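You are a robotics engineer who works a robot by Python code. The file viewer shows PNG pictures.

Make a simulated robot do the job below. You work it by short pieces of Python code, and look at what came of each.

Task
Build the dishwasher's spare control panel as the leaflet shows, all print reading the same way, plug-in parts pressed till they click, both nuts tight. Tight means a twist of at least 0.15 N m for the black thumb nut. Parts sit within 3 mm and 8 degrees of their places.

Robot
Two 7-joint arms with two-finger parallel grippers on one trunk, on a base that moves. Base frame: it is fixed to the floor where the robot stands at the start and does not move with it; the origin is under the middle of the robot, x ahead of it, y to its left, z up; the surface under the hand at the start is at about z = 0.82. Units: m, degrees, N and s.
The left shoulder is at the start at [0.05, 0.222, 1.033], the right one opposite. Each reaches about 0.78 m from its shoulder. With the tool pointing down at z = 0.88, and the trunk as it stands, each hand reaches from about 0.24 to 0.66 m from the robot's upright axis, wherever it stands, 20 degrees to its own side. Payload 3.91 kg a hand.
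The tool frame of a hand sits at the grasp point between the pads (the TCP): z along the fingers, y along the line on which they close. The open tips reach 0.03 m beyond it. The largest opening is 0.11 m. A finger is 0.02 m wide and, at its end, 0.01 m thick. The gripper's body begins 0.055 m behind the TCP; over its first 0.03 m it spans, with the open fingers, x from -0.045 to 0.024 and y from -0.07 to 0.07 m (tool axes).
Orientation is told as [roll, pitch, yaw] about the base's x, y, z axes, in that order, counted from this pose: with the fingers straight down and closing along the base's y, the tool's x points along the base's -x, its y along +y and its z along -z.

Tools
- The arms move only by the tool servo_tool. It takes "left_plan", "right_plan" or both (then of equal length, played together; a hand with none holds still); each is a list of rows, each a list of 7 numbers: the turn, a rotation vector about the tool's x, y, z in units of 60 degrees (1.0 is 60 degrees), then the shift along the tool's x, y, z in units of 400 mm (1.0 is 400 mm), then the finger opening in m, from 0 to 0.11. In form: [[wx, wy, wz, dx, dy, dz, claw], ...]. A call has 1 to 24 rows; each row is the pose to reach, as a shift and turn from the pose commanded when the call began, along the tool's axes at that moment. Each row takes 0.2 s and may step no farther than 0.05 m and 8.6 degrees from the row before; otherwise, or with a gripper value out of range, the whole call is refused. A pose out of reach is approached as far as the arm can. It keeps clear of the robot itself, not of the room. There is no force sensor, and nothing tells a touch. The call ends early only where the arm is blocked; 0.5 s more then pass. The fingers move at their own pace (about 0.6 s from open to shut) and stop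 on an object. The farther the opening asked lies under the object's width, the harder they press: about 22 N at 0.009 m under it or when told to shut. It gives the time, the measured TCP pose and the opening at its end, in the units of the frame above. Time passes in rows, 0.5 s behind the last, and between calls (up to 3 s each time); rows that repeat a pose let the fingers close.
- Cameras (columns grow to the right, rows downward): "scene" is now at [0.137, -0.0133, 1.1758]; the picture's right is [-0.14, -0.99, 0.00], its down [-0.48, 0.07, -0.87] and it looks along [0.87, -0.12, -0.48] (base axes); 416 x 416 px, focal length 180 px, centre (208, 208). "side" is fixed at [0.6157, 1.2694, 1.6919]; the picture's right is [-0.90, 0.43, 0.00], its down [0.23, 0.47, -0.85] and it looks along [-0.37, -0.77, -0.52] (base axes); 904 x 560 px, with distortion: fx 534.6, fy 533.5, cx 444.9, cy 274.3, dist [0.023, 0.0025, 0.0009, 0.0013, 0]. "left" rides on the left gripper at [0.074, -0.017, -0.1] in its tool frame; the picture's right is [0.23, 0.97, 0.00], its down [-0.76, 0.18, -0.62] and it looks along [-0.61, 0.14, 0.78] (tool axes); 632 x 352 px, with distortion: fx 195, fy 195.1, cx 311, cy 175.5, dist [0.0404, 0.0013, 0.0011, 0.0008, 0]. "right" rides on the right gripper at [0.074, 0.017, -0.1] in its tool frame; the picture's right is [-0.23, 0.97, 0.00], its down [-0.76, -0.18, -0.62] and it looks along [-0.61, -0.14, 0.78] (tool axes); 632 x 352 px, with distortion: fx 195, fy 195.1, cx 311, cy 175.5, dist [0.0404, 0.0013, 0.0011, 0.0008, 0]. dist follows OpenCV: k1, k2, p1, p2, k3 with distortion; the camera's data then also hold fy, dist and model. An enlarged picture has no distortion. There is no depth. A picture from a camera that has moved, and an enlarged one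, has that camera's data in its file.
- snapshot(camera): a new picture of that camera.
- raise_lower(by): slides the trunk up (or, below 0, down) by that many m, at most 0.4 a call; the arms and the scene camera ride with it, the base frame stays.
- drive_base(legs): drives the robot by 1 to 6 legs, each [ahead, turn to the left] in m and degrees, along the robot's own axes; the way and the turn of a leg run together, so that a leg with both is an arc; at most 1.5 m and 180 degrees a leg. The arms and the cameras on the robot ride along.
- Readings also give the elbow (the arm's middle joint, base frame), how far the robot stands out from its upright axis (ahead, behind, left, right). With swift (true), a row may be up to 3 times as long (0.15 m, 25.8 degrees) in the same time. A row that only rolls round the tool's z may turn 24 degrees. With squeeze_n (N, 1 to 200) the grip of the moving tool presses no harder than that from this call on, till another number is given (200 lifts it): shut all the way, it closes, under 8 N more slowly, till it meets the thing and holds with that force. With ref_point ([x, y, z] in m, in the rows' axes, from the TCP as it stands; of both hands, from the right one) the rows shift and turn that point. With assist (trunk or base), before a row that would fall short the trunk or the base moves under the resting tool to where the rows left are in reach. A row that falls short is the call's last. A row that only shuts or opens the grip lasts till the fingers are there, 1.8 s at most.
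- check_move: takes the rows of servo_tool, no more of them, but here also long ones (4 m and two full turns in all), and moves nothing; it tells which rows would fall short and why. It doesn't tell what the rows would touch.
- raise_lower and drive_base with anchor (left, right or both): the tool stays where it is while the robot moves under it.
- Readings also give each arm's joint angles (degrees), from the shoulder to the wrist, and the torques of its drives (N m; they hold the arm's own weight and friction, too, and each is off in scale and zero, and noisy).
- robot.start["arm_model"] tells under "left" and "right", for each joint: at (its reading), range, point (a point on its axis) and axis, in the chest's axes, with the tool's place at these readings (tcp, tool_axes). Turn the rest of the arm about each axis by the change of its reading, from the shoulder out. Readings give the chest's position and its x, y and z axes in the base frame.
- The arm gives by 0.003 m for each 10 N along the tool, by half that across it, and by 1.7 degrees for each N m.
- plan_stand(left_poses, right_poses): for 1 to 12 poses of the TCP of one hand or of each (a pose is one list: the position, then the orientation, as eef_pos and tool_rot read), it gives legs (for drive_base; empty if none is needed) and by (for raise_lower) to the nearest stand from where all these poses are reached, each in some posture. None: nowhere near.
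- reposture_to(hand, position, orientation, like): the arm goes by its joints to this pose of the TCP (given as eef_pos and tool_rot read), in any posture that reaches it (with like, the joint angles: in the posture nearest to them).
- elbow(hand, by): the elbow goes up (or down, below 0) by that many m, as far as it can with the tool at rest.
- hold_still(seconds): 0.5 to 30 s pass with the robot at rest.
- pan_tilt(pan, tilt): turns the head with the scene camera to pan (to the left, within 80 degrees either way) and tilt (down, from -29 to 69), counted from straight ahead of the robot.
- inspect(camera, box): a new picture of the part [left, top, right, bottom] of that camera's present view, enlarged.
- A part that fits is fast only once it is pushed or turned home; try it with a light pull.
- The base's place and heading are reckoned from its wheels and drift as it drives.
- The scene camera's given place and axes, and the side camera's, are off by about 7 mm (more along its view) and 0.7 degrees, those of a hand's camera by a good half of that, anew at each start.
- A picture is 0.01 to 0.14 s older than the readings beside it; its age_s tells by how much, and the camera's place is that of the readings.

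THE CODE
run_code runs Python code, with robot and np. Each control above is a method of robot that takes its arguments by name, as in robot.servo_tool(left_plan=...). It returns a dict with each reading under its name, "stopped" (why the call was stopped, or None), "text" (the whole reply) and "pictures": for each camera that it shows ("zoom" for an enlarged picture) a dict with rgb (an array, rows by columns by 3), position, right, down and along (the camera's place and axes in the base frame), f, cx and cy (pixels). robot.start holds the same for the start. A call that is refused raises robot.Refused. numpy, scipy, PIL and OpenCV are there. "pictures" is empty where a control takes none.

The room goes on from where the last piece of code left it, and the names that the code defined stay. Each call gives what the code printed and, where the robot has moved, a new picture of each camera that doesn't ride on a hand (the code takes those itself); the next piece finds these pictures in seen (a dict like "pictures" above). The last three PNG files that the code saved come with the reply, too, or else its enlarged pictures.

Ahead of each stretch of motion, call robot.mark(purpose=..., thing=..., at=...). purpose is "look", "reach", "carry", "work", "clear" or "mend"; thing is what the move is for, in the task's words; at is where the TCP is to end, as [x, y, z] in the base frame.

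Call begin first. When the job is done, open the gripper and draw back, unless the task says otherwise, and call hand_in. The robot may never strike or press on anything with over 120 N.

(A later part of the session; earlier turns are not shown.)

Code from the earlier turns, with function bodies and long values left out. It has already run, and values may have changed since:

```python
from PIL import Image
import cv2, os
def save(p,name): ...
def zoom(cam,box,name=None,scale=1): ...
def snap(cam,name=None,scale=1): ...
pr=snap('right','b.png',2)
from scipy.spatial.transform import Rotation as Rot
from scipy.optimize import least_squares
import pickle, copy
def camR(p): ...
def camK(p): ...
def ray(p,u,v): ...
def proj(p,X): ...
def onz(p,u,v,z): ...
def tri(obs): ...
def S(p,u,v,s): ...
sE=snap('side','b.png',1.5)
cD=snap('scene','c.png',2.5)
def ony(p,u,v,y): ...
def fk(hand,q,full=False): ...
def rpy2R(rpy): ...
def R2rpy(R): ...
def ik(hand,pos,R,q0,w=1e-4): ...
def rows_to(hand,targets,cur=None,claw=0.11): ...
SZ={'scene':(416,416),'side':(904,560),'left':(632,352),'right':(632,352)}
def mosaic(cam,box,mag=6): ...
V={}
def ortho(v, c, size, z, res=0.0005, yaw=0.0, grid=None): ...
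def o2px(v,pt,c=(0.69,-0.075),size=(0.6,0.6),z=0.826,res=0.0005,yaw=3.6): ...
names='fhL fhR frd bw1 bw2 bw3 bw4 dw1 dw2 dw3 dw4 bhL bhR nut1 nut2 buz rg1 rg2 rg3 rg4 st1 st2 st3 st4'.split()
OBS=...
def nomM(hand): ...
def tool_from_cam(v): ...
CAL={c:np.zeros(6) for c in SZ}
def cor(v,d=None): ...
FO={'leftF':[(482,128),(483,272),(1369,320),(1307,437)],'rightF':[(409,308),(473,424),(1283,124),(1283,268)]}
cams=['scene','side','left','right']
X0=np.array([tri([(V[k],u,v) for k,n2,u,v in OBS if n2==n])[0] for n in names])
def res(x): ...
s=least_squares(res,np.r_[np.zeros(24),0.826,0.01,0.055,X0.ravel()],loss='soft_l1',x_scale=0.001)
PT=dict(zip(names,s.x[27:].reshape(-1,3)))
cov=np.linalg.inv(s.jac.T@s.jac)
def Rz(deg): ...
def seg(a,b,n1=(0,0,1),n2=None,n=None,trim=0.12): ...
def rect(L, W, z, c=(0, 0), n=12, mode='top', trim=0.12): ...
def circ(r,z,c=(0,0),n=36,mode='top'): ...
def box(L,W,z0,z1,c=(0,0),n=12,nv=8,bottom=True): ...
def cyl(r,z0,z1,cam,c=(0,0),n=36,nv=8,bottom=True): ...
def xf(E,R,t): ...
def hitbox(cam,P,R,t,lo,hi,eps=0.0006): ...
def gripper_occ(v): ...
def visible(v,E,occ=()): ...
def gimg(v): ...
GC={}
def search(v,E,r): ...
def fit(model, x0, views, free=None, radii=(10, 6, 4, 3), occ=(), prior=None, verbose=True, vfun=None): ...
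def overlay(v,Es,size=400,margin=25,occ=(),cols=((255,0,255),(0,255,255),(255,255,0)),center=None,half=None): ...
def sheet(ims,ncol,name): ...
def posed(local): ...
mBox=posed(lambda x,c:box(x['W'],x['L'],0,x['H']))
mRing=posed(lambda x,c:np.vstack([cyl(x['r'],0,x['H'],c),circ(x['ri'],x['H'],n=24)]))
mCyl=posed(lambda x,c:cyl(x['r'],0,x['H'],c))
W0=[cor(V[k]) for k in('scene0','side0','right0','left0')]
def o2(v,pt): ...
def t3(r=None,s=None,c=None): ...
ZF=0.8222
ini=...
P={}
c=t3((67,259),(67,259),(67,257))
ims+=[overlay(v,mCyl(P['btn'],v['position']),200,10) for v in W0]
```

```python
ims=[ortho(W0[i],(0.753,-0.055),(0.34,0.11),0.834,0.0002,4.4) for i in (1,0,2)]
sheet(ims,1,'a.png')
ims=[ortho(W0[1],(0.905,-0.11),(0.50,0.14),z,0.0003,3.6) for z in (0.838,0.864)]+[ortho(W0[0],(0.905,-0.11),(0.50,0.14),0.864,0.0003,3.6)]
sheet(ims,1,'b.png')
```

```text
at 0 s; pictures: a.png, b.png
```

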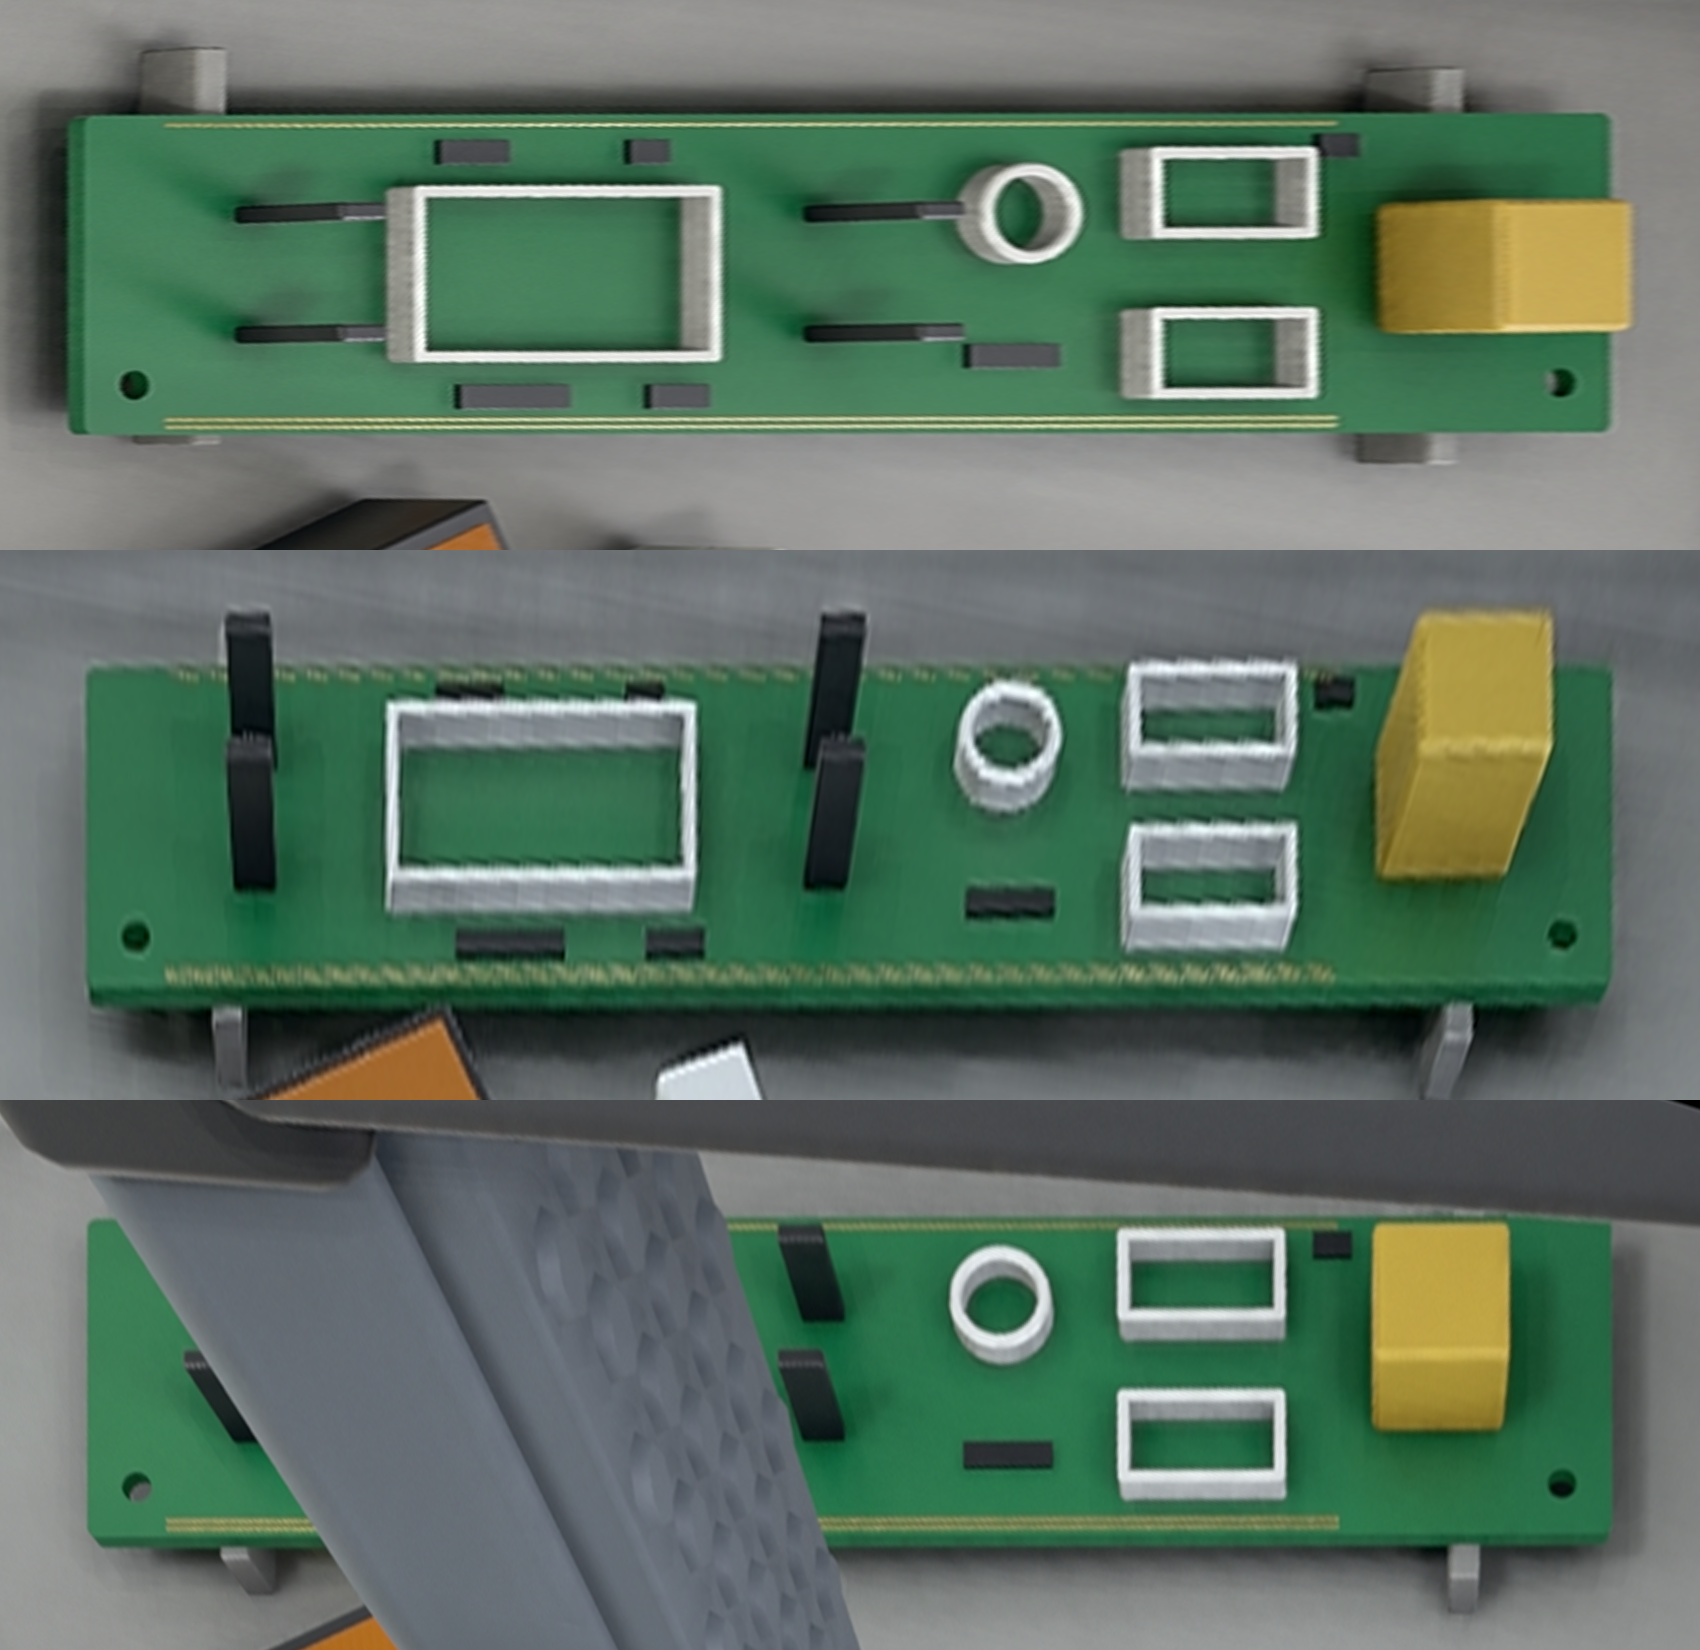

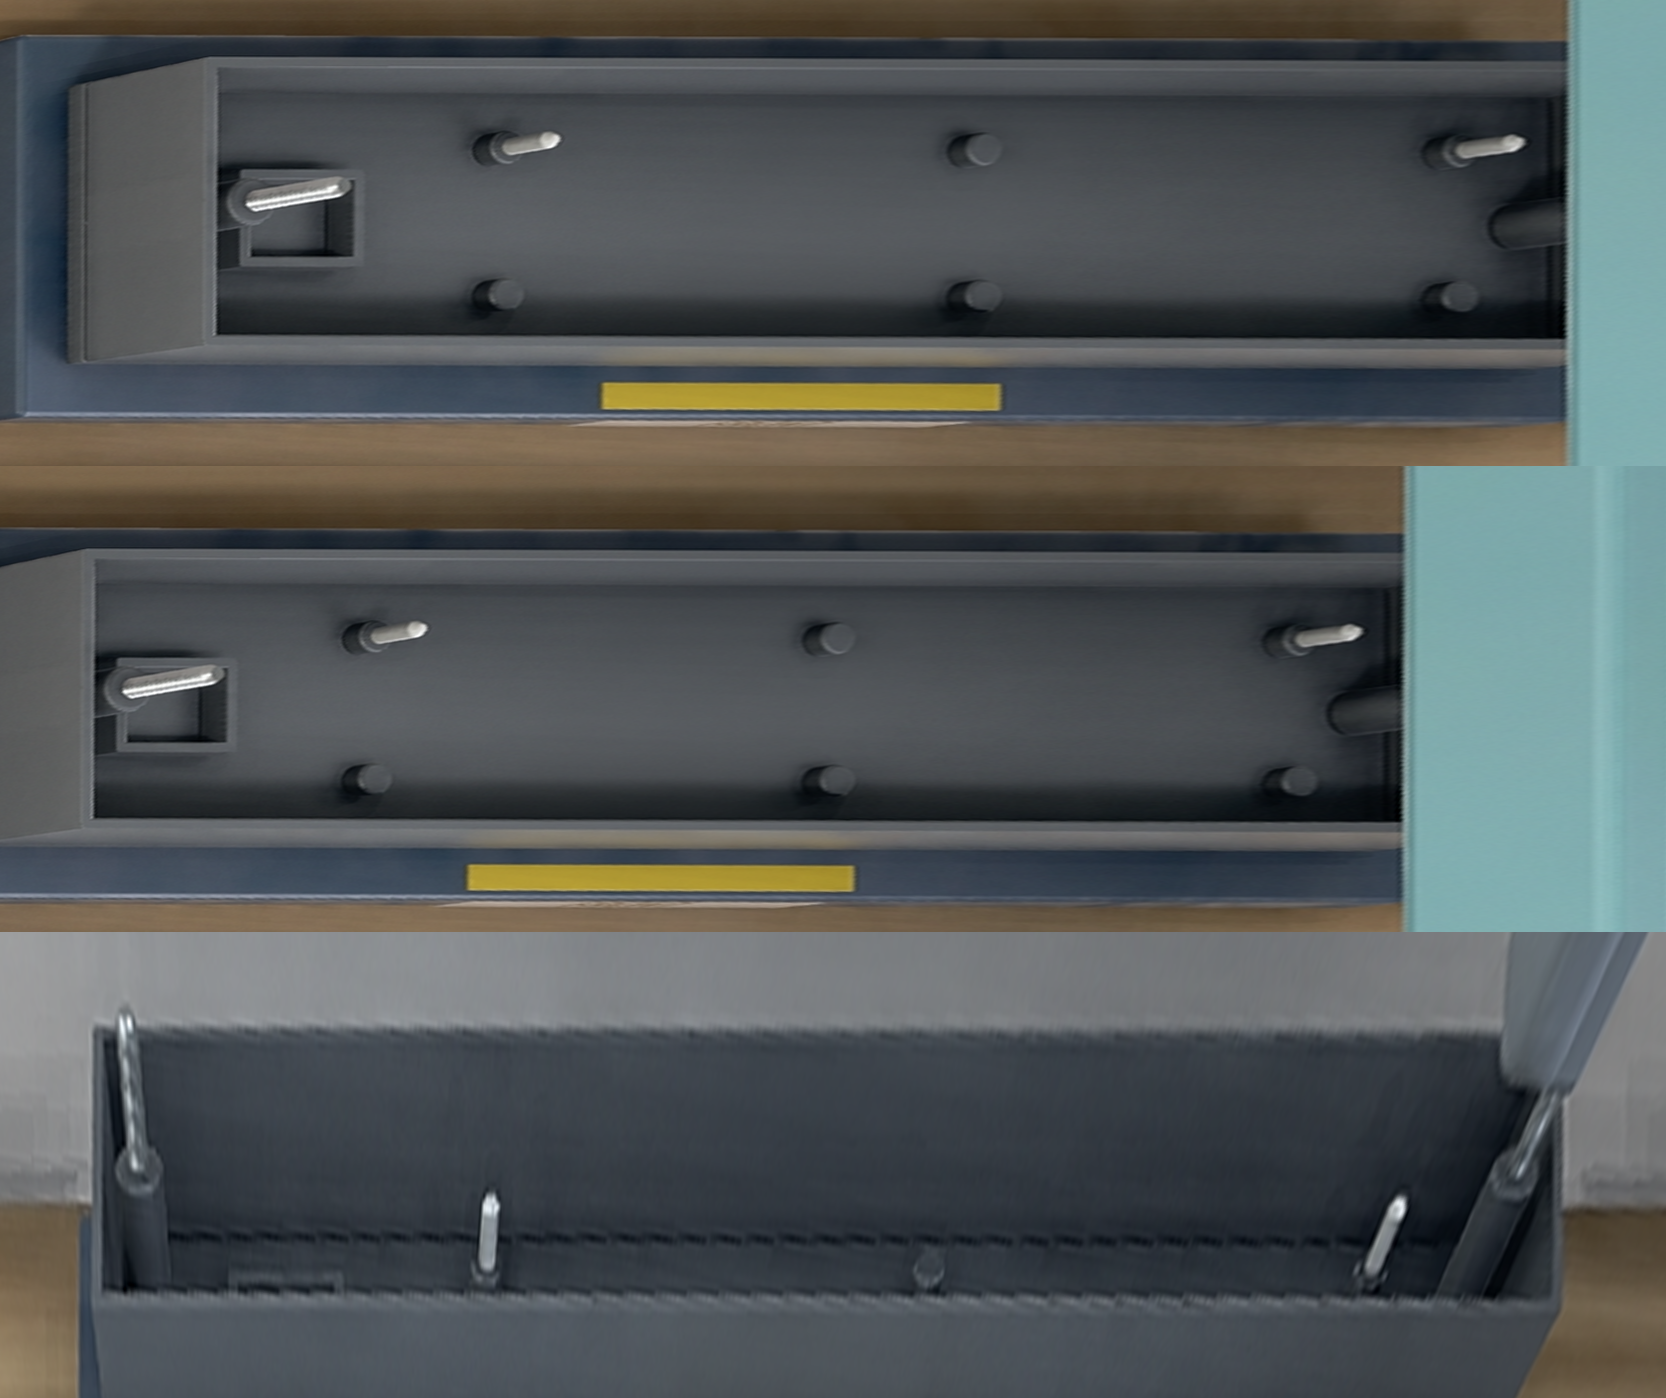

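```python
def frame(L,W,w,z0,z1,c,n=(12,6)):
    return np.vstack([rect(L,W,z1,c,n),rect(L-2*w,W-2*w,z1,c,n),rect(L,W,z0,c,n,'bot'),rect(L-2*w,W-2*w,z0,c,n,'in',trim=0.25)])
def boardL(x,c):
    o=[rect(x['W'],x['L'],0,n=(12,50),trim=0.04)]
    o+=[circ(x['hr'],0,(x['hx'],s*x['hy']),16) for s in(1,-1)]
    o.append(frame(x['dW'],x['dL'],x['fw'],0,x['fh'],(0,x['dy']),(10,16)))
    o+=[frame(x['rW'],x['rL'],x['fw'],0,x['fh'],(s*x['rx'],x['ry']),(6,10)) for s in(1,-1)]
    o+=[cyl(x['br'],0,x['fh'],c,(x['bx'],x['by']),24,2),circ(x['br']-x['fw'],x['fh'],(x['bx'],x['by']),24)]
    o+=[box(x['pW'],x['pL'],0,x['pH'],(s*x['px'],y),n=(2,5),nv=6) for s in(1,-1) for y in(x['py1'],x['py2'])]
    o.append(box(x['tW'],x['tL'],0,x['tH'],(x['tx'],x['ty']),n=8,nv=4))
    return np.vstack(o)
mBoard=posed(boardL)
mm=lambda **k:{a:(b if a.startswith(('yaw','rol','pit')) else b/1000) for a,b in k.items()}
B0=mm(x=753.4,y=-54.8,z=834,yaw=184.4,W=63.5,L=305,hr=2.9,hx=22.2,hy=142.7,dW=35,dL=61,fw=2.2,fh=3.7,dy=-61.6,rW=18.3,rL=33,rx=16,ry=71,br=10,bx=-12,by=31,pW=3,pL=8.4,pH=12,px=12,py1=-5,py2=-119,tW=26,tL=26,tH=14,tx=0,ty=118.6)
P['board']=fit(mBoard,B0,W0[:3],radii=(4,3,2))
sheet([overlay(v,mBoard(P['board'],v['position']),(1600,450),10) if i!=1 else np.rot90(overlay(v,mBoard(P['board'],v['position']),(450,1600),10)) for i,v in enumerate(W0[:3])],1,'a.png')
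def fasL(x,c):
    o=[rect(x['W'],x['L'],0,n=(14,60),trim=0.06),rect(x['W'],x['L'],-x['T'],n=(6,20),mode='bot')]
    o+=[circ(x['hr'],0,(0,s*x['hy']),16) for s in(1,-1)]+[circ(x['br'],0,(0,x['by']),28)]
    o+=[rect(x['lW'],x['lL'],0,(0,x['ly']),(8,30),trim=0.06),rect(x['wW'],x['wL'],0,(0,x['wy']),(8,14))]
    o+=[rect(x['kW'],x['kL'],0,(s*x['kx'],y),6) for s in(1,-1) for y in(x['ky1'],x['ky2'])]
    return np.vstack(o)
mFas=posed(fasL)
F0=mm(x=572.65,y=-63.9,z=826.4,yaw=184.3,W=84,L=442.5,T=3.5,hr=3.5,hy=207.6,br=10.2,by=164.6,lW=29.6,lL=155.6,ly=59.8,wW=33.7,wL=59.8,wy=-105,kW=17.5,kL=20.5,kx=12,ky1=-47.8,ky2=-161.8)
P['fas']=fit(mFas,F0,W0,radii=(4,3,2))
sheet([overlay(W0[i],mFas(P['fas'],W0[i]['position']),(1600,550),10) for i in (0,2)],1,'b.png')
def oh(i,pt,z): return (W0[i],*o2px(W0[i],pt,(0.905,-0.11),(0.50,0.14),z,0.0003,3.6))
for n,a,b in [('FL',(83,829-466),(93,1300-932)),('BL',(83,549-466),(93,1027-932)),('boss',(127,690-466),(138,1167-932)),('stud',(222,673-466),(125,1008-932)),('pin1',(428,629-466),(491,1191-932)),('pin1b',(374,636-466),(486,1271-932)),('pin2',(1362,633-466),(1401,1195-932)),('mid',(836,637-466),(929,1270-932)),('sockBR',(236,660-466),(343,1272-932)),('sockBL',(117,660-466),(229,1272-932))]:
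    print(n,*tri([oh(1,a,.864),oh(0,b,.864)]))
print(onz(*oh(0,(1561,1306-932),.864),.864))
```

```text
x=753.16(0.02) y=-54.78(0.08) z=834.00(0.05) yaw=184.48(0.02) W=63.98(0.08) L=304.98(0.22) hr=2.58(0.08) hx=22.14(0.11) hy=142.64(0.11) dW=35.41(0.11) dL=61.29(0.16) fw=2.43(0.05) fh=3.80(0.06) dy=-61.85(0.11) rW=18.44(0.09) rL=33.43(0.13) rx=15.97(0.04) ry=70.91(0.10) br=9.93(0.07) bx=-11.82(0.10) by=30.83(0.13) pW=3.42(0.09) pL=8.39(0.15) pH=14.78(0.13) px=11.97(0.05) py1=-4.97(0.12) py2=-118.63(0.14) tW=26.15(0.19) tL=25.43(0.27) tH=14.50(0.18) tx=-0.91(0.11) ty=118.14(0.16) | n 1665 / 1687 inl 0.92 med 0.20
x=572.61(0.02) y=-64.06(0.04) z=826.39(0.03) yaw=184.34(0.01) W=84.02(0.05) L=443.39(0.11) T=3.87(0.15) hr=3.37(0.05) hy=207.59(0.07) br=10.17(0.05) by=164.67(0.08) lW=29.72(0.07) lL=155.50(0.15) ly=59.79(0.08) wW=33.69(0.10) wL=59.60(0.13) wy=-104.83(0.08) kW=17.51(0.07) kL=20.49(0.07) kx=11.97(0.04) ky1=-48.03(0.07) ky2=-161.74(0.06) | n 1608 / 1616 inl 0.95 med 0.19
FL [0.8527 0.1097 0.8627] [np.float64(0.0004488041449226982), np.float64(0.0004488041449225904)]
BL [0.9366 0.115  0.8623] [np.float64(8.714858434473648e-05), np.float64(8.71485843446002e-05)]
boss [0.8952 0.0988 0.8622] [np.float64(0.00020222413554848222), np.float64(0.00020222413554873677)]
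stud [0.8954 0.0984 0.8811] [np.float64(0.00017175897330691663), np.float64(0.00017175897330680952)]
pin1 [ 0.9233 -0.0077  0.8506] [np.float64(3.1061039306107966e-06), np.float64(3.106103930767462e-06)]
pin1b [ 0.924  -0.0075  0.8396] [np.float64(0.0001308926439057627), np.float64(0.00013089264390562722)]
pin2 [ 0.94   -0.2921  0.8505] [np.float64(2.388697211097502e-05), np.float64(2.3886972110819557e-05)]
mid [ 0.9329 -0.1505  0.8396] [np.float64(0.00012745036001210954), np.float64(0.0001274503600122481)]
sockBR [0.9131 0.0383 0.8426] [np.float64(0.0002029307444053823), np.float64(0.00020293074440552714)]
sockBL [0.9109 0.0748 0.8426] [np.float64(0.00022229190112878902), np.float64(0.00022229190112882776)]
[ 0.8766 -0.3305  0.864 ]
at 0 s; pictures: a.png, b.png
```

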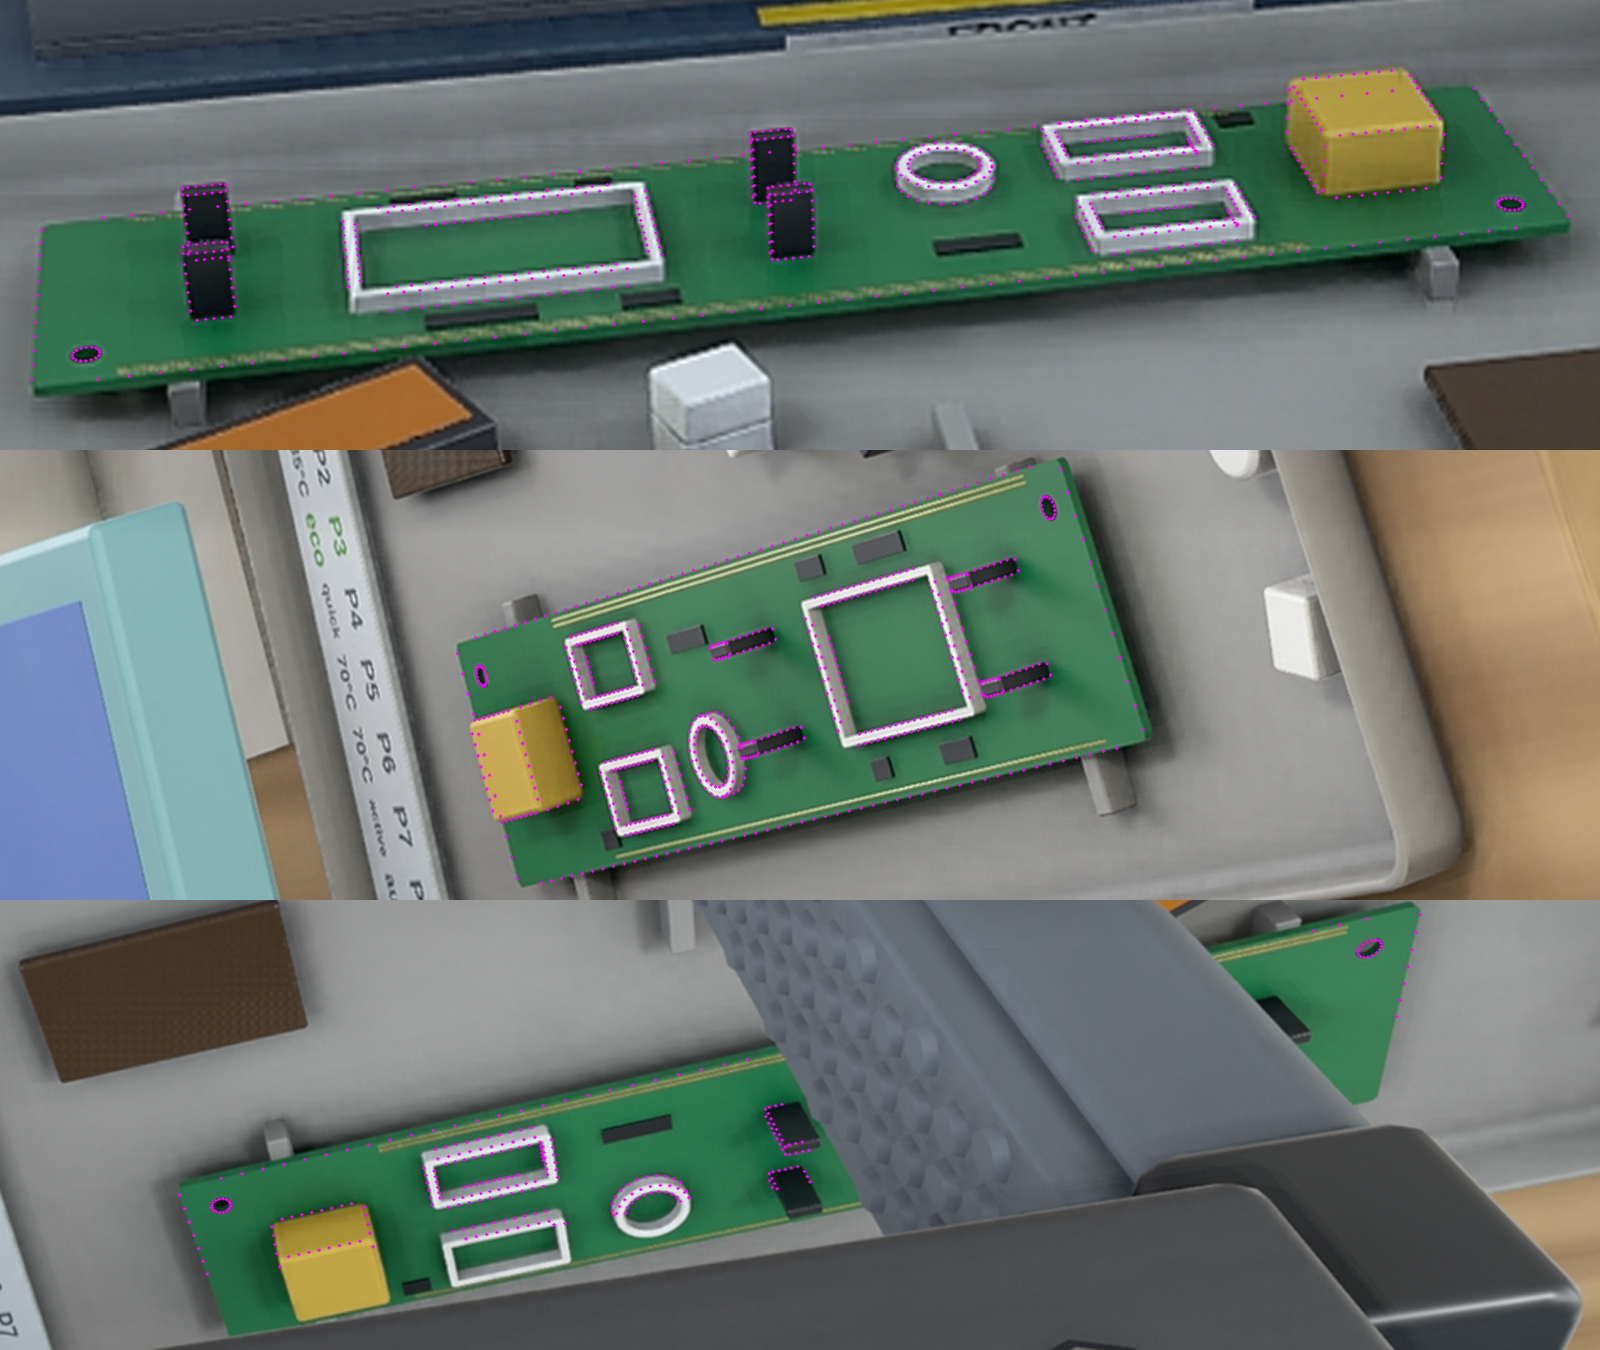

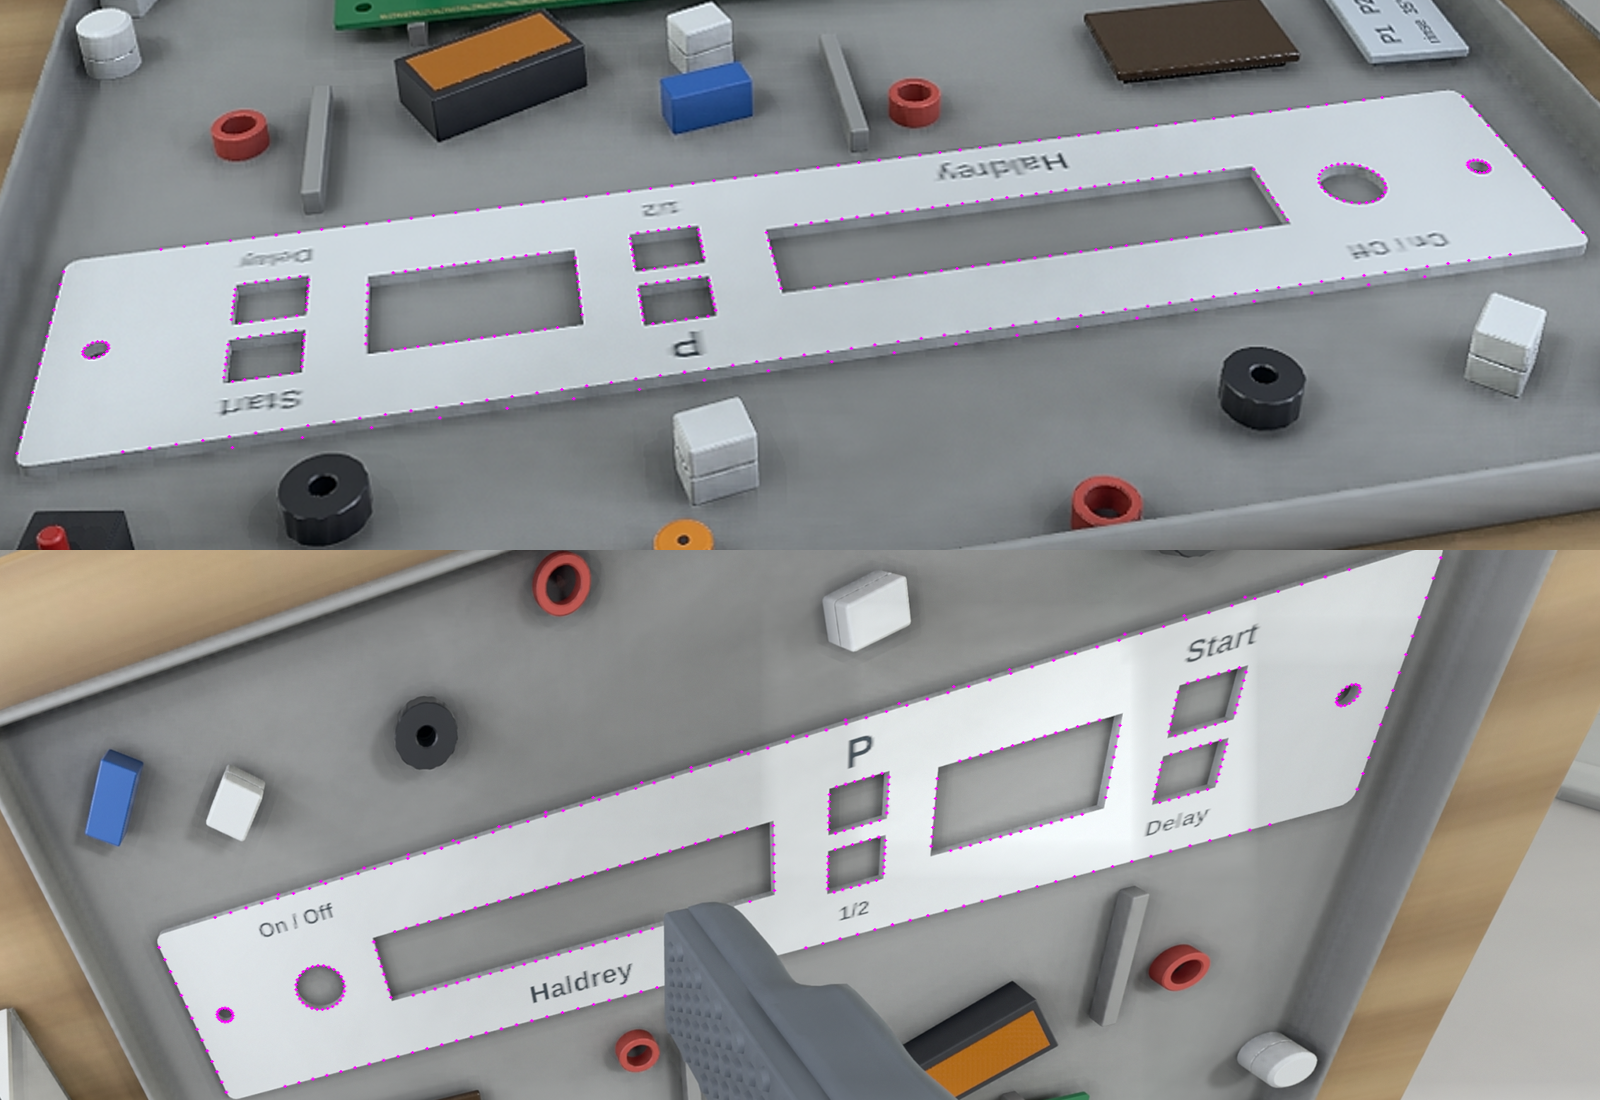

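```python
def housL(x,c):
    o=[rect(x['W'],x['L'],0,n=(14,70),trim=0.04),rect(x['W']-2*x['w'],x['L']-2*x['w'],0,n=(14,70),trim=0.04)]
    o.append(rect(x['yW'],x['yL'],x['yz'],(x['yx'],0),(4,20)))
    for s in(1,-1):
        o+=[cyl(x['sR'],x['fz'],x['sz'],c,(0,s*x['sy']),20,8,False),cyl(x['sr'],x['sz'],x['sH']-0.002,c,(0,s*x['sy']),2,10,False)[2:]]
        o+=[cyl(x['pr'],x['bz'],x['pH']-0.002,c,(x['px'],x['py']+s*x['ph']),2,8,False)[2:]]
    for a in(1,-1):
        for b in(1,0,-1): o.append(circ(x['bR'],x['bz'],(a*x['px'],x['py']+b*x['ph']),14))
    o+=[rect(x['kW'],x['kL'],x['kz'],(0,x['ky']),(10,14)),rect(x['kW']-2*x['kw'],x['kL']-2*x['kw'],x['kz'],(0,x['ky']),(10,14))]
    return np.vstack(o)
mHous=posed(housL)
def hous_occ(x):
    R=Rz(x['yaw']);t=np.array([x['x'],x['y'],x['z']]);a,b,w=x['W']/2,x['L']/2,x['w']
    return [(R,t,(-a,-b,-.03),(-a+w,b,-1e-4)),(R,t,(a-w,-b,-.03),(a,b,-1e-4)),(R,t,(-a,-b,-.03),(a,-b+w,-1e-4)),(R,t,(-a,b-w,-.03),(a,b,-1e-4))]
SHELF=(Rz(3.5),np.array([0.648,0.445,1.273]),(0,-1.2,-0.025),(0.4,0,0))
H0=mm(x=907.6,y=-108.6,z=862.5,yaw=3.4,W=84,L=443,w=2.5,yW=7.8,yL=120,yz=-29.5,yx=-50.5,sR=6,fz=-26,sz=-0.2,sy=207.6,sr=2.6,sH=18.6,pr=2.1,bz=-23,pH=-12,px=22.1,py=-43.1,ph=142.6,bR=4.7,kW=28,kL=36.5,kz=-20,ky=164.6,kw=2.6)
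P['hous']=fit(mHous,H0,W0[:2],free=[k for k in H0 if k not in('fz','sH','pH')],radii=(4,3,2),occ=lambda x:hous_occ(x)+[SHELF],prior={'sy':0.0002})
oc=hous_occ(P['hous'])+[SHELF]
sheet([overlay(v,mHous(P['hous'],v['position']),(1600,500),10,occ=oc) if i!=1 else np.rot90(overlay(v,mHous(P['hous'],v['position']),(500,1600),10,occ=oc)) for i,v in enumerate(W0[:2])],1,'a.png')
mIns=posed(lambda x,c:np.vstack([box(x['W'],x['L'],x['H']-x['T'],x['H'],n=(10,24),nv=2)]))
c=t3((812,353),(778,335),(802,370)); print(c)
P['win']=fit(mIns,dict(x=c[0],y=c[1],z=.8227,yaw=3.3,L=.065,W=.040,H=c[2]-.8227,T=.002),W0,free='x y yaw L W H T',radii=(5,3,2))
c=(t3(None,(890,63),(912,98))+t3((991,395),(960,381),(981,413)))/2; print(c)
P['lab']=fit(mIns,dict(x=c[0],y=c[1],z=.8227,yaw=90,L=.161,W=.035,H=c[2]-.8227,T=.002),W0,free='x y yaw L W H T',radii=(5,3,2))
sheet([overlay(v,mIns(P[k],v['position']),450,15) for k in('win','lab') for v in W0],4,'b.png')
sw=P['switch']; print('plunger'); pl=fit(mCyl,dict(x=sw['x'],y=sw['y'],z=sw['z']+sw['H'],r=.0027,H=.007),[W0[0],W0[1],W0[3]],radii=(5,3,2))
```

```text
x=907.70(0.04) y=-108.81(0.09) z=862.79(0.08) yaw=3.40(0.01) W=83.90(0.08) L=443.02(0.29) w=3.02(0.06) yW=8.26(0.13) yL=120.37(0.41) yz=-29.88(0.17) yx=-50.93(0.08) sR=7.10(0.12) sz=-0.93(0.17) sy=207.63(0.10) sr=2.99(0.07) pr=2.55(0.10) bz=-22.97(0.16) px=21.99(0.10) py=-42.96(0.19) ph=142.78(0.14) bR=4.96(0.11) kW=29.08(0.17) kL=37.25(0.32) kz=-20.54(0.21) ky=164.49(0.30) kw=3.17(0.12) | n 1089 / 1142 inl 0.89 med 0.28
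[ 0.6726 -0.2021  0.8287]
x=672.78(0.07) y=-201.67(0.10) yaw=3.42(0.18) L=65.47(0.19) W=39.09(0.12) H=6.01(0.10) T=3.02(0.17) | n 338 / 354 inl 0.79 med 0.45
[ 0.7303 -0.2763  0.8294]
x=730.63(0.09) y=-276.03(0.10) yaw=90.30(0.10) L=161.64(0.17) W=36.30(0.14) H=6.88(0.10) T=2.62(0.15) | n 329 / 331 inl 0.90 med 0.35
plunger
x=470.65(0.08) y=130.43(0.05) z=838.41(0.18) r=2.97(0.04) H=6.98(0.20) | n 203 / 204 inl 0.97 med 0.35
at 0 s; pictures: a.png, b.png
```

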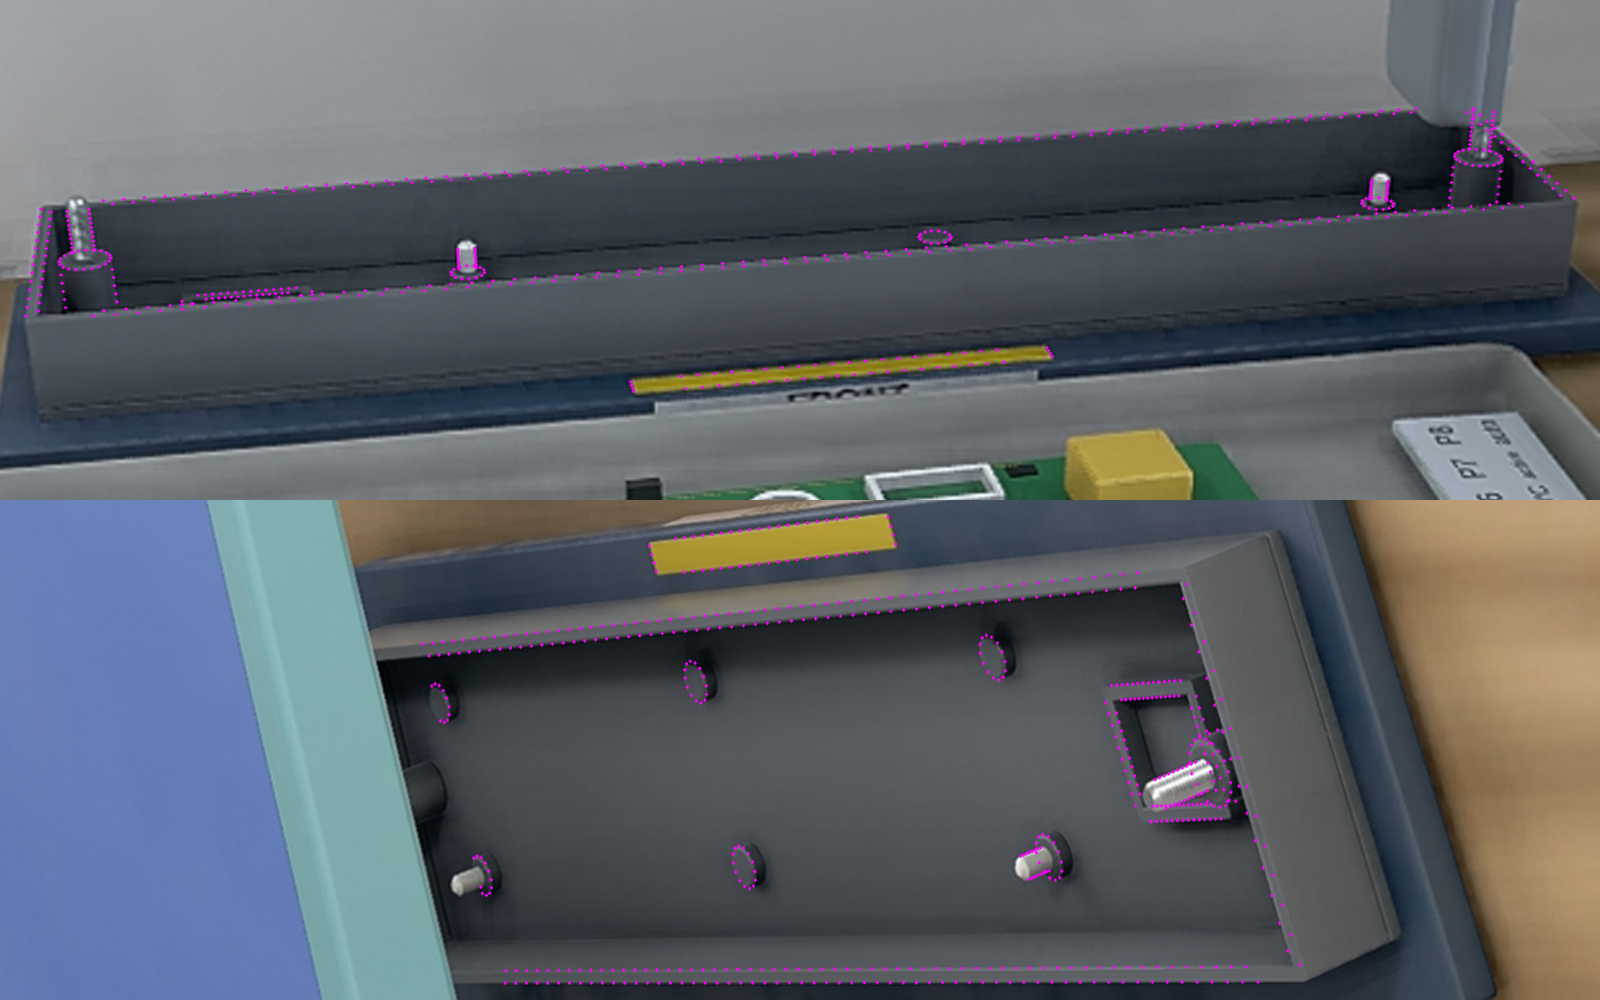

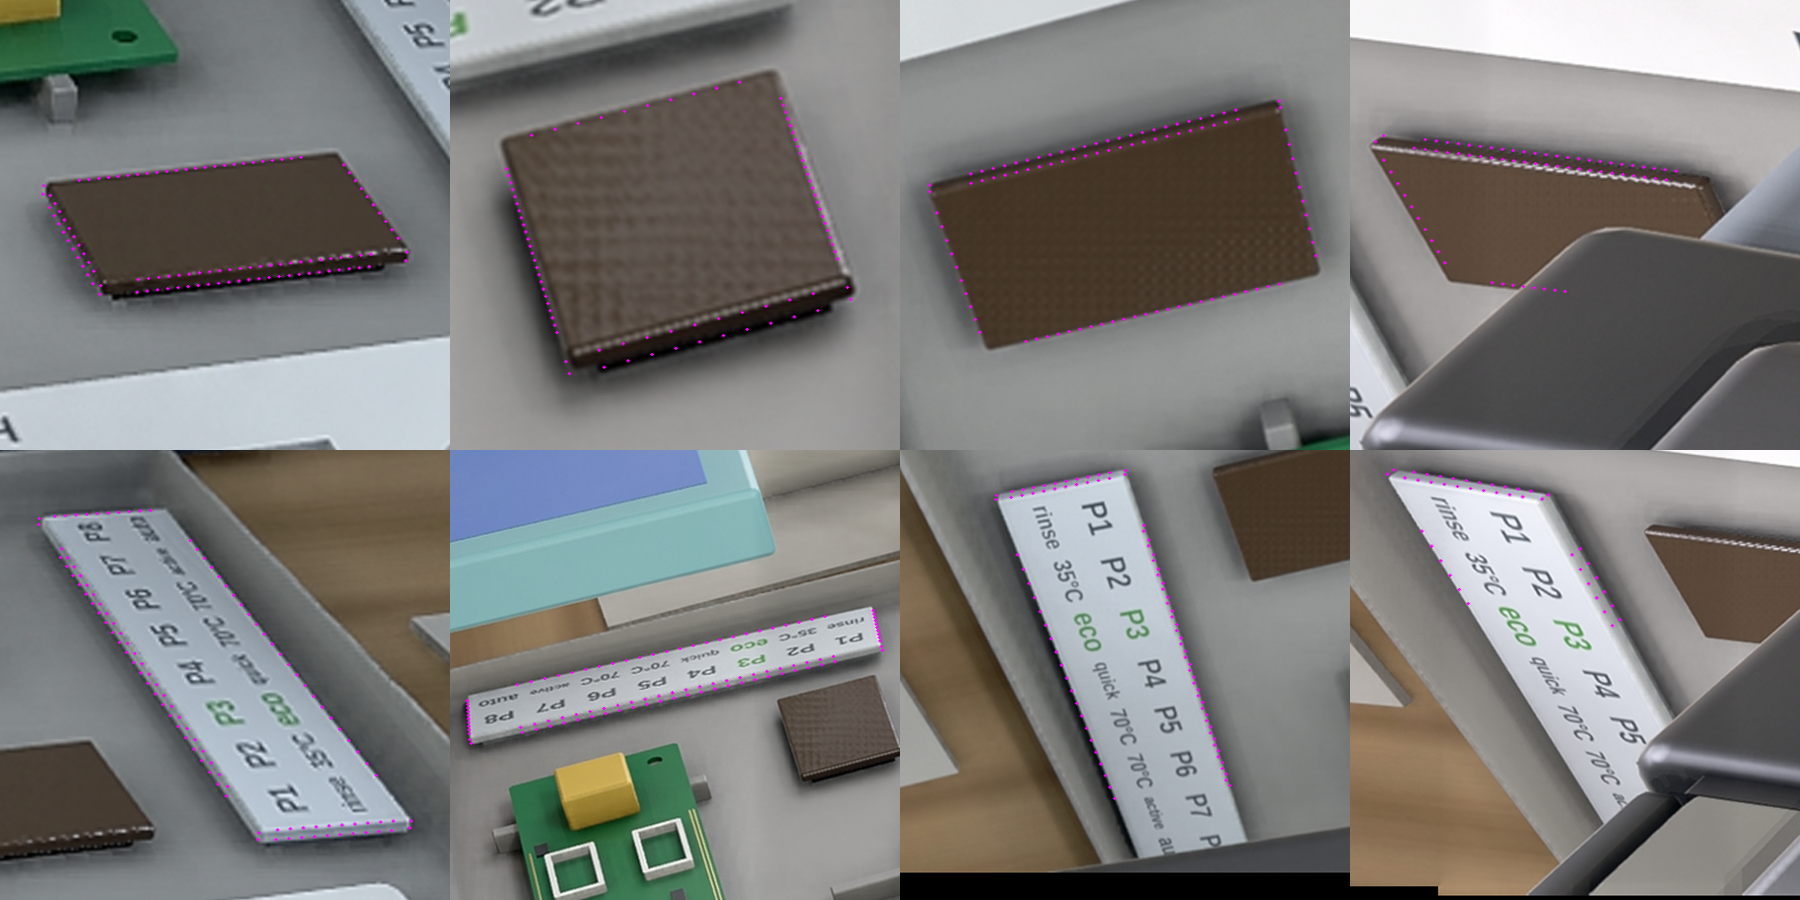

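```python
from scipy.spatial.transform import Slerp
LAST=robot.start
CMD={'left':(np.array([0.3750,0.1485,1.0672]),rpy2R([0,0,0])),'right':(np.array([0.4846,-0.2011,1.0768]),rpy2R([0,0,0]))}
CLAW={'left':0.11,'right':0.11}
LOG=[]
def RY(yaw): return rpy2R([0,0,yaw])
def meas(h,r=None):
    r=r or LAST; return np.array(r[h+'_eef_pos']),rpy2R(r[h+'_tool_rot'])
def status(hs=('left','right')):
    r=LAST
    for h in hs:
        p,R=meas(h); print(h,'pos',p,'rpy',r[h+'_tool_rot'],'err mm',((p-CMD[h][0])*1000).round(1),'rot',np.degrees(Rot.from_matrix(R@CMD[h][1].T).as_rotvec()).round(2),'w',r[h+'_grip_width'],'elbow',r[h+'_elbow'],'q',r[h+'_joint angles'])
    print('t',r['t'],'base',r['robot x, y, heading'],'chest',r['chest position'],'stopped',r['stopped'])
def dense(start,c0,wps,rnd):
    # wps: list of (pos,R or None,claw or None); corners are rounded by rnd m
    Ps=[np.array(start[0],float)];Rs=[start[1]];Cs=[c0]
    for w in wps:
        Ps.append(np.array(w[0],float) if w[0] is not None else Ps[-1]); Rs.append(w[1] if len(w)>1 and w[1] is not None else Rs[-1]); Cs.append(w[2] if len(w)>2 and w[2] is not None else Cs[-1])
    n=len(Ps)-1; u=np.linspace(0,n,200*n+1); Pm=np.array(Ps)
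    lin=lambda u:np.stack([np.interp(u,np.arange(n+1),Pm[:,k]) for k in range(3)],-1)
    X=lin(u); Ls=np.linalg.norm(np.diff(Pm,axis=0),axis=1)
    for i in range(1,n):
        if min(Ls[i-1],Ls[i])<1e-5: continue
        a=min(rnd/Ls[i-1],0.5);b=min(rnd/Ls[i],0.5); m=(u>=i-a)&(u<=i+b)
        if m.sum()<3: continue
        t=np.where(u[m]<i,0.5*(u[m]-i+a)/a,0.5+0.5*(u[m]-i)/b)[:,None]
        X[m]=(1-t)**2*lin(i-a)+2*t*(1-t)*Pm[i]+t**2*lin(i+b)
    Q=Slerp(np.arange(n+1),Rot.from_matrix(np.array(Rs)))(u); C=np.interp(u,np.arange(n+1),Cs)
    return X,Q,C
def timed(X,Q,C,v,N=None,w=8.2):
    ds=np.maximum.reduce([np.linalg.norm(np.diff(X,axis=0),axis=1)/v,np.degrees((Q[1:]*Q[:-1].inv()).magnitude())/w,abs(np.diff(C))/0.03,np.full(len(C)-1,1e-7)])
    s=np.r_[0,np.cumsum(ds)]; T=s[-1]
    def prof(N):
        a=np.ones(N)
        if N>=2: a[-1]=0.45
        if N>=3: a[0]=0.6
        if N>=5: a[-1]=0.3;a[-2]=0.7
        return a
    if N is None:
        N=1
        while prof(N).sum()<T: N+=1
    a=prof(N); t=np.cumsum(a)/a.sum()*T; f=np.interp(t,s,np.arange(len(s))); f[-1]=len(s)-1
    Xo=np.stack([np.interp(f,np.arange(len(s)),X[:,k]) for k in range(3)],-1)
    return list(zip(Xo,Slerp(np.arange(len(s)),Q)(f).as_matrix(),np.interp(f,np.arange(len(s)),C)))
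def mkrows(cur,seq):
    p0,Rc=cur
    return [[float(a) for a in np.r_[Rot.from_matrix(Rc.T@R).as_rotvec()/np.radians(60),Rc.T@(p-p0)/0.4,np.clip(c,0,0.11)]] for p,R,c in seq]
def play(seqs,**kw):
    global LAST
    N=len(next(iter(seqs.values()))); nc=-(-N//24)
    def ok(cuts):
        for h,s in seqs.items():
            for a,b in zip(cuts[:-1],cuts[1:]):
                Rc=CMD[h][1] if a==0 else s[a-1][1]
                if max(Rot.from_matrix(Rc.T@q[1]).magnitude() for q in s[a:b])>np.radians(177): return False
        return True
    while not ok(np.linspace(0,N,nc+1).round().astype(int)): nc+=1
    cuts=np.linspace(0,N,nc+1).round().astype(int)
    for a,b in zip(cuts[:-1],cuts[1:]):
        r=robot.servo_tool(**{h+'_plan':mkrows(CMD[h],s[a:b]) for h,s in seqs.items()},**kw); LAST=r
        for h,s in seqs.items(): CMD[h]=(s[b-1][0].copy(),s[b-1][1].copy()); CLAW[h]=s[b-1][2]
        LOG.append((copy.deepcopy(CMD),{k:v for k,v in r.items() if k!='pictures'}))
        if r['stopped']:
            print('STOPPED',r['text']); 
            for h in seqs: CMD[h]=meas(h)
            raise RuntimeError('stopped')
    return r
def plan(left=None,right=None,v=0.045,rnd=0.025,hold=0):
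    D={h:dense(CMD[h],CLAW[h],w,rnd) for h,w in(('left',left),('right',right)) if w}
    N=max(len(timed(*d,v)) for d in D.values()); seqs={h:timed(*d,v,N) for h,d in D.items()}
    return {h:s+[s[-1]]*hold for h,s in seqs.items()}
def check(seqs):
    for h,s in seqs.items():
        idx=np.unique(np.linspace(0,len(s)-1,min(24,len(s))).round().astype(int))
        t=robot.check_move(**{h+'_plan':mkrows(CMD[h],[s[i] for i in idx])})['text']
        if 'every row' not in t: print(h,t); return False
    return True
def move(left=None,right=None,v=0.045,rnd=0.025,hold=0,chk=True,**kw):
    seqs=plan(left,right,v,rnd,hold)
    if chk and not check(seqs): raise RuntimeError('out of reach')
    return play(seqs,**kw)
def grip(h,c,**kw): return play({h:[(CMD[h][0],CMD[h][1],c)]},**kw)
def mark(purpose,thing,at): robot.mark(purpose=purpose,thing=thing,at=[round(float(a),4) for a in at])
W1=[cor(dict(v,cam=c,pos0=np.array(v['position']),R0=Rot.from_matrix(camR(v)).as_matrix())) for v,c in((cD,'scene'),(sE,'side'),(pr,'right'))]
print('leaflet BL',onz(W1[0],748/2.5,584/2.5,0.8207),'BR',onz(W1[0],1000/2.5,540/2.5,0.8207),'back',onz(W1[0],672/2.5,513/2.5,0.8207))
bl=onz(W1[0],748/2.5,584/2.5,0.8207)
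for y in(-0.35,-0.37,-0.39): print(ony(W1[0],722/2.5,346/2.5,y))
def chk1(h,p,yaw,dz=0.1):
    t=robot.check_move(**{h+'_plan':mkrows(CMD[h],[(np.array(p)-[0,0,dz],RY(yaw),0.03)])})['text']; print(h,p,yaw,t[:230])
for h,p,yaw in [('left',(0.30,0.29,0.86),-9),('left',(0.28,0.15,0.855),0),('left',(0.27,0.18,0.855),0),('right',(0.275,0.045,0.855),0),('right',(0.295,-0.12,0.858),20),('right',(0.295,-0.12,0.858),-128),('left',(0.562,-0.018,0.875),0),('right',(0.534,0.058,0.875),0),('left',(0.55,0.195,0.875),90),('left',(0.55,0.195,0.875),0),('right',(0.562,-0.132,0.875),0),('right',(0.31,0.19,0.86),26)]: chk1(h,p,yaw)
```

```text
leaflet BL [ 0.5642 -0.3611  0.8207] BR [ 0.6149 -0.7901  0.8207] back [ 0.7583 -0.345   0.8207]
[ 0.7198 -0.35    1.0849]
[ 0.754  -0.37    1.0796]
[ 0.7883 -0.39    1.0744]
left (0.3, 0.29, 0.86) -9 every row is in reach
left (0.28, 0.15, 0.855) 0 every row is in reach
left (0.27, 0.18, 0.855) 0 every row is in reach
right (0.275, 0.045, 0.855) 0 every row is in reach
right (0.295, -0.12, 0.858) 20 every row is in reach
right (0.295, -0.12, 0.858) -128 every row is in reach
left (0.562, -0.018, 0.875) 0 every row is in reach
right (0.534, 0.058, 0.875) 0 every row is in reach
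left (0.55, 0.195, 0.875) 90 every row is in reach
left (0.55, 0.195, 0.875) 0 every row is in reach
right (0.562, -0.132, 0.875) 0 every row is in reach
right (0.31, 0.19, 0.86) 26 right hand would fall short: row 1 (row 1: the arm would meet the other arm; short by 0.201 m and 9.0 degrees; another posture of the arm reaches the last pose; with assist the robot looks for a place from which the rows are in re
at 0 s; pictures: scene, side
```

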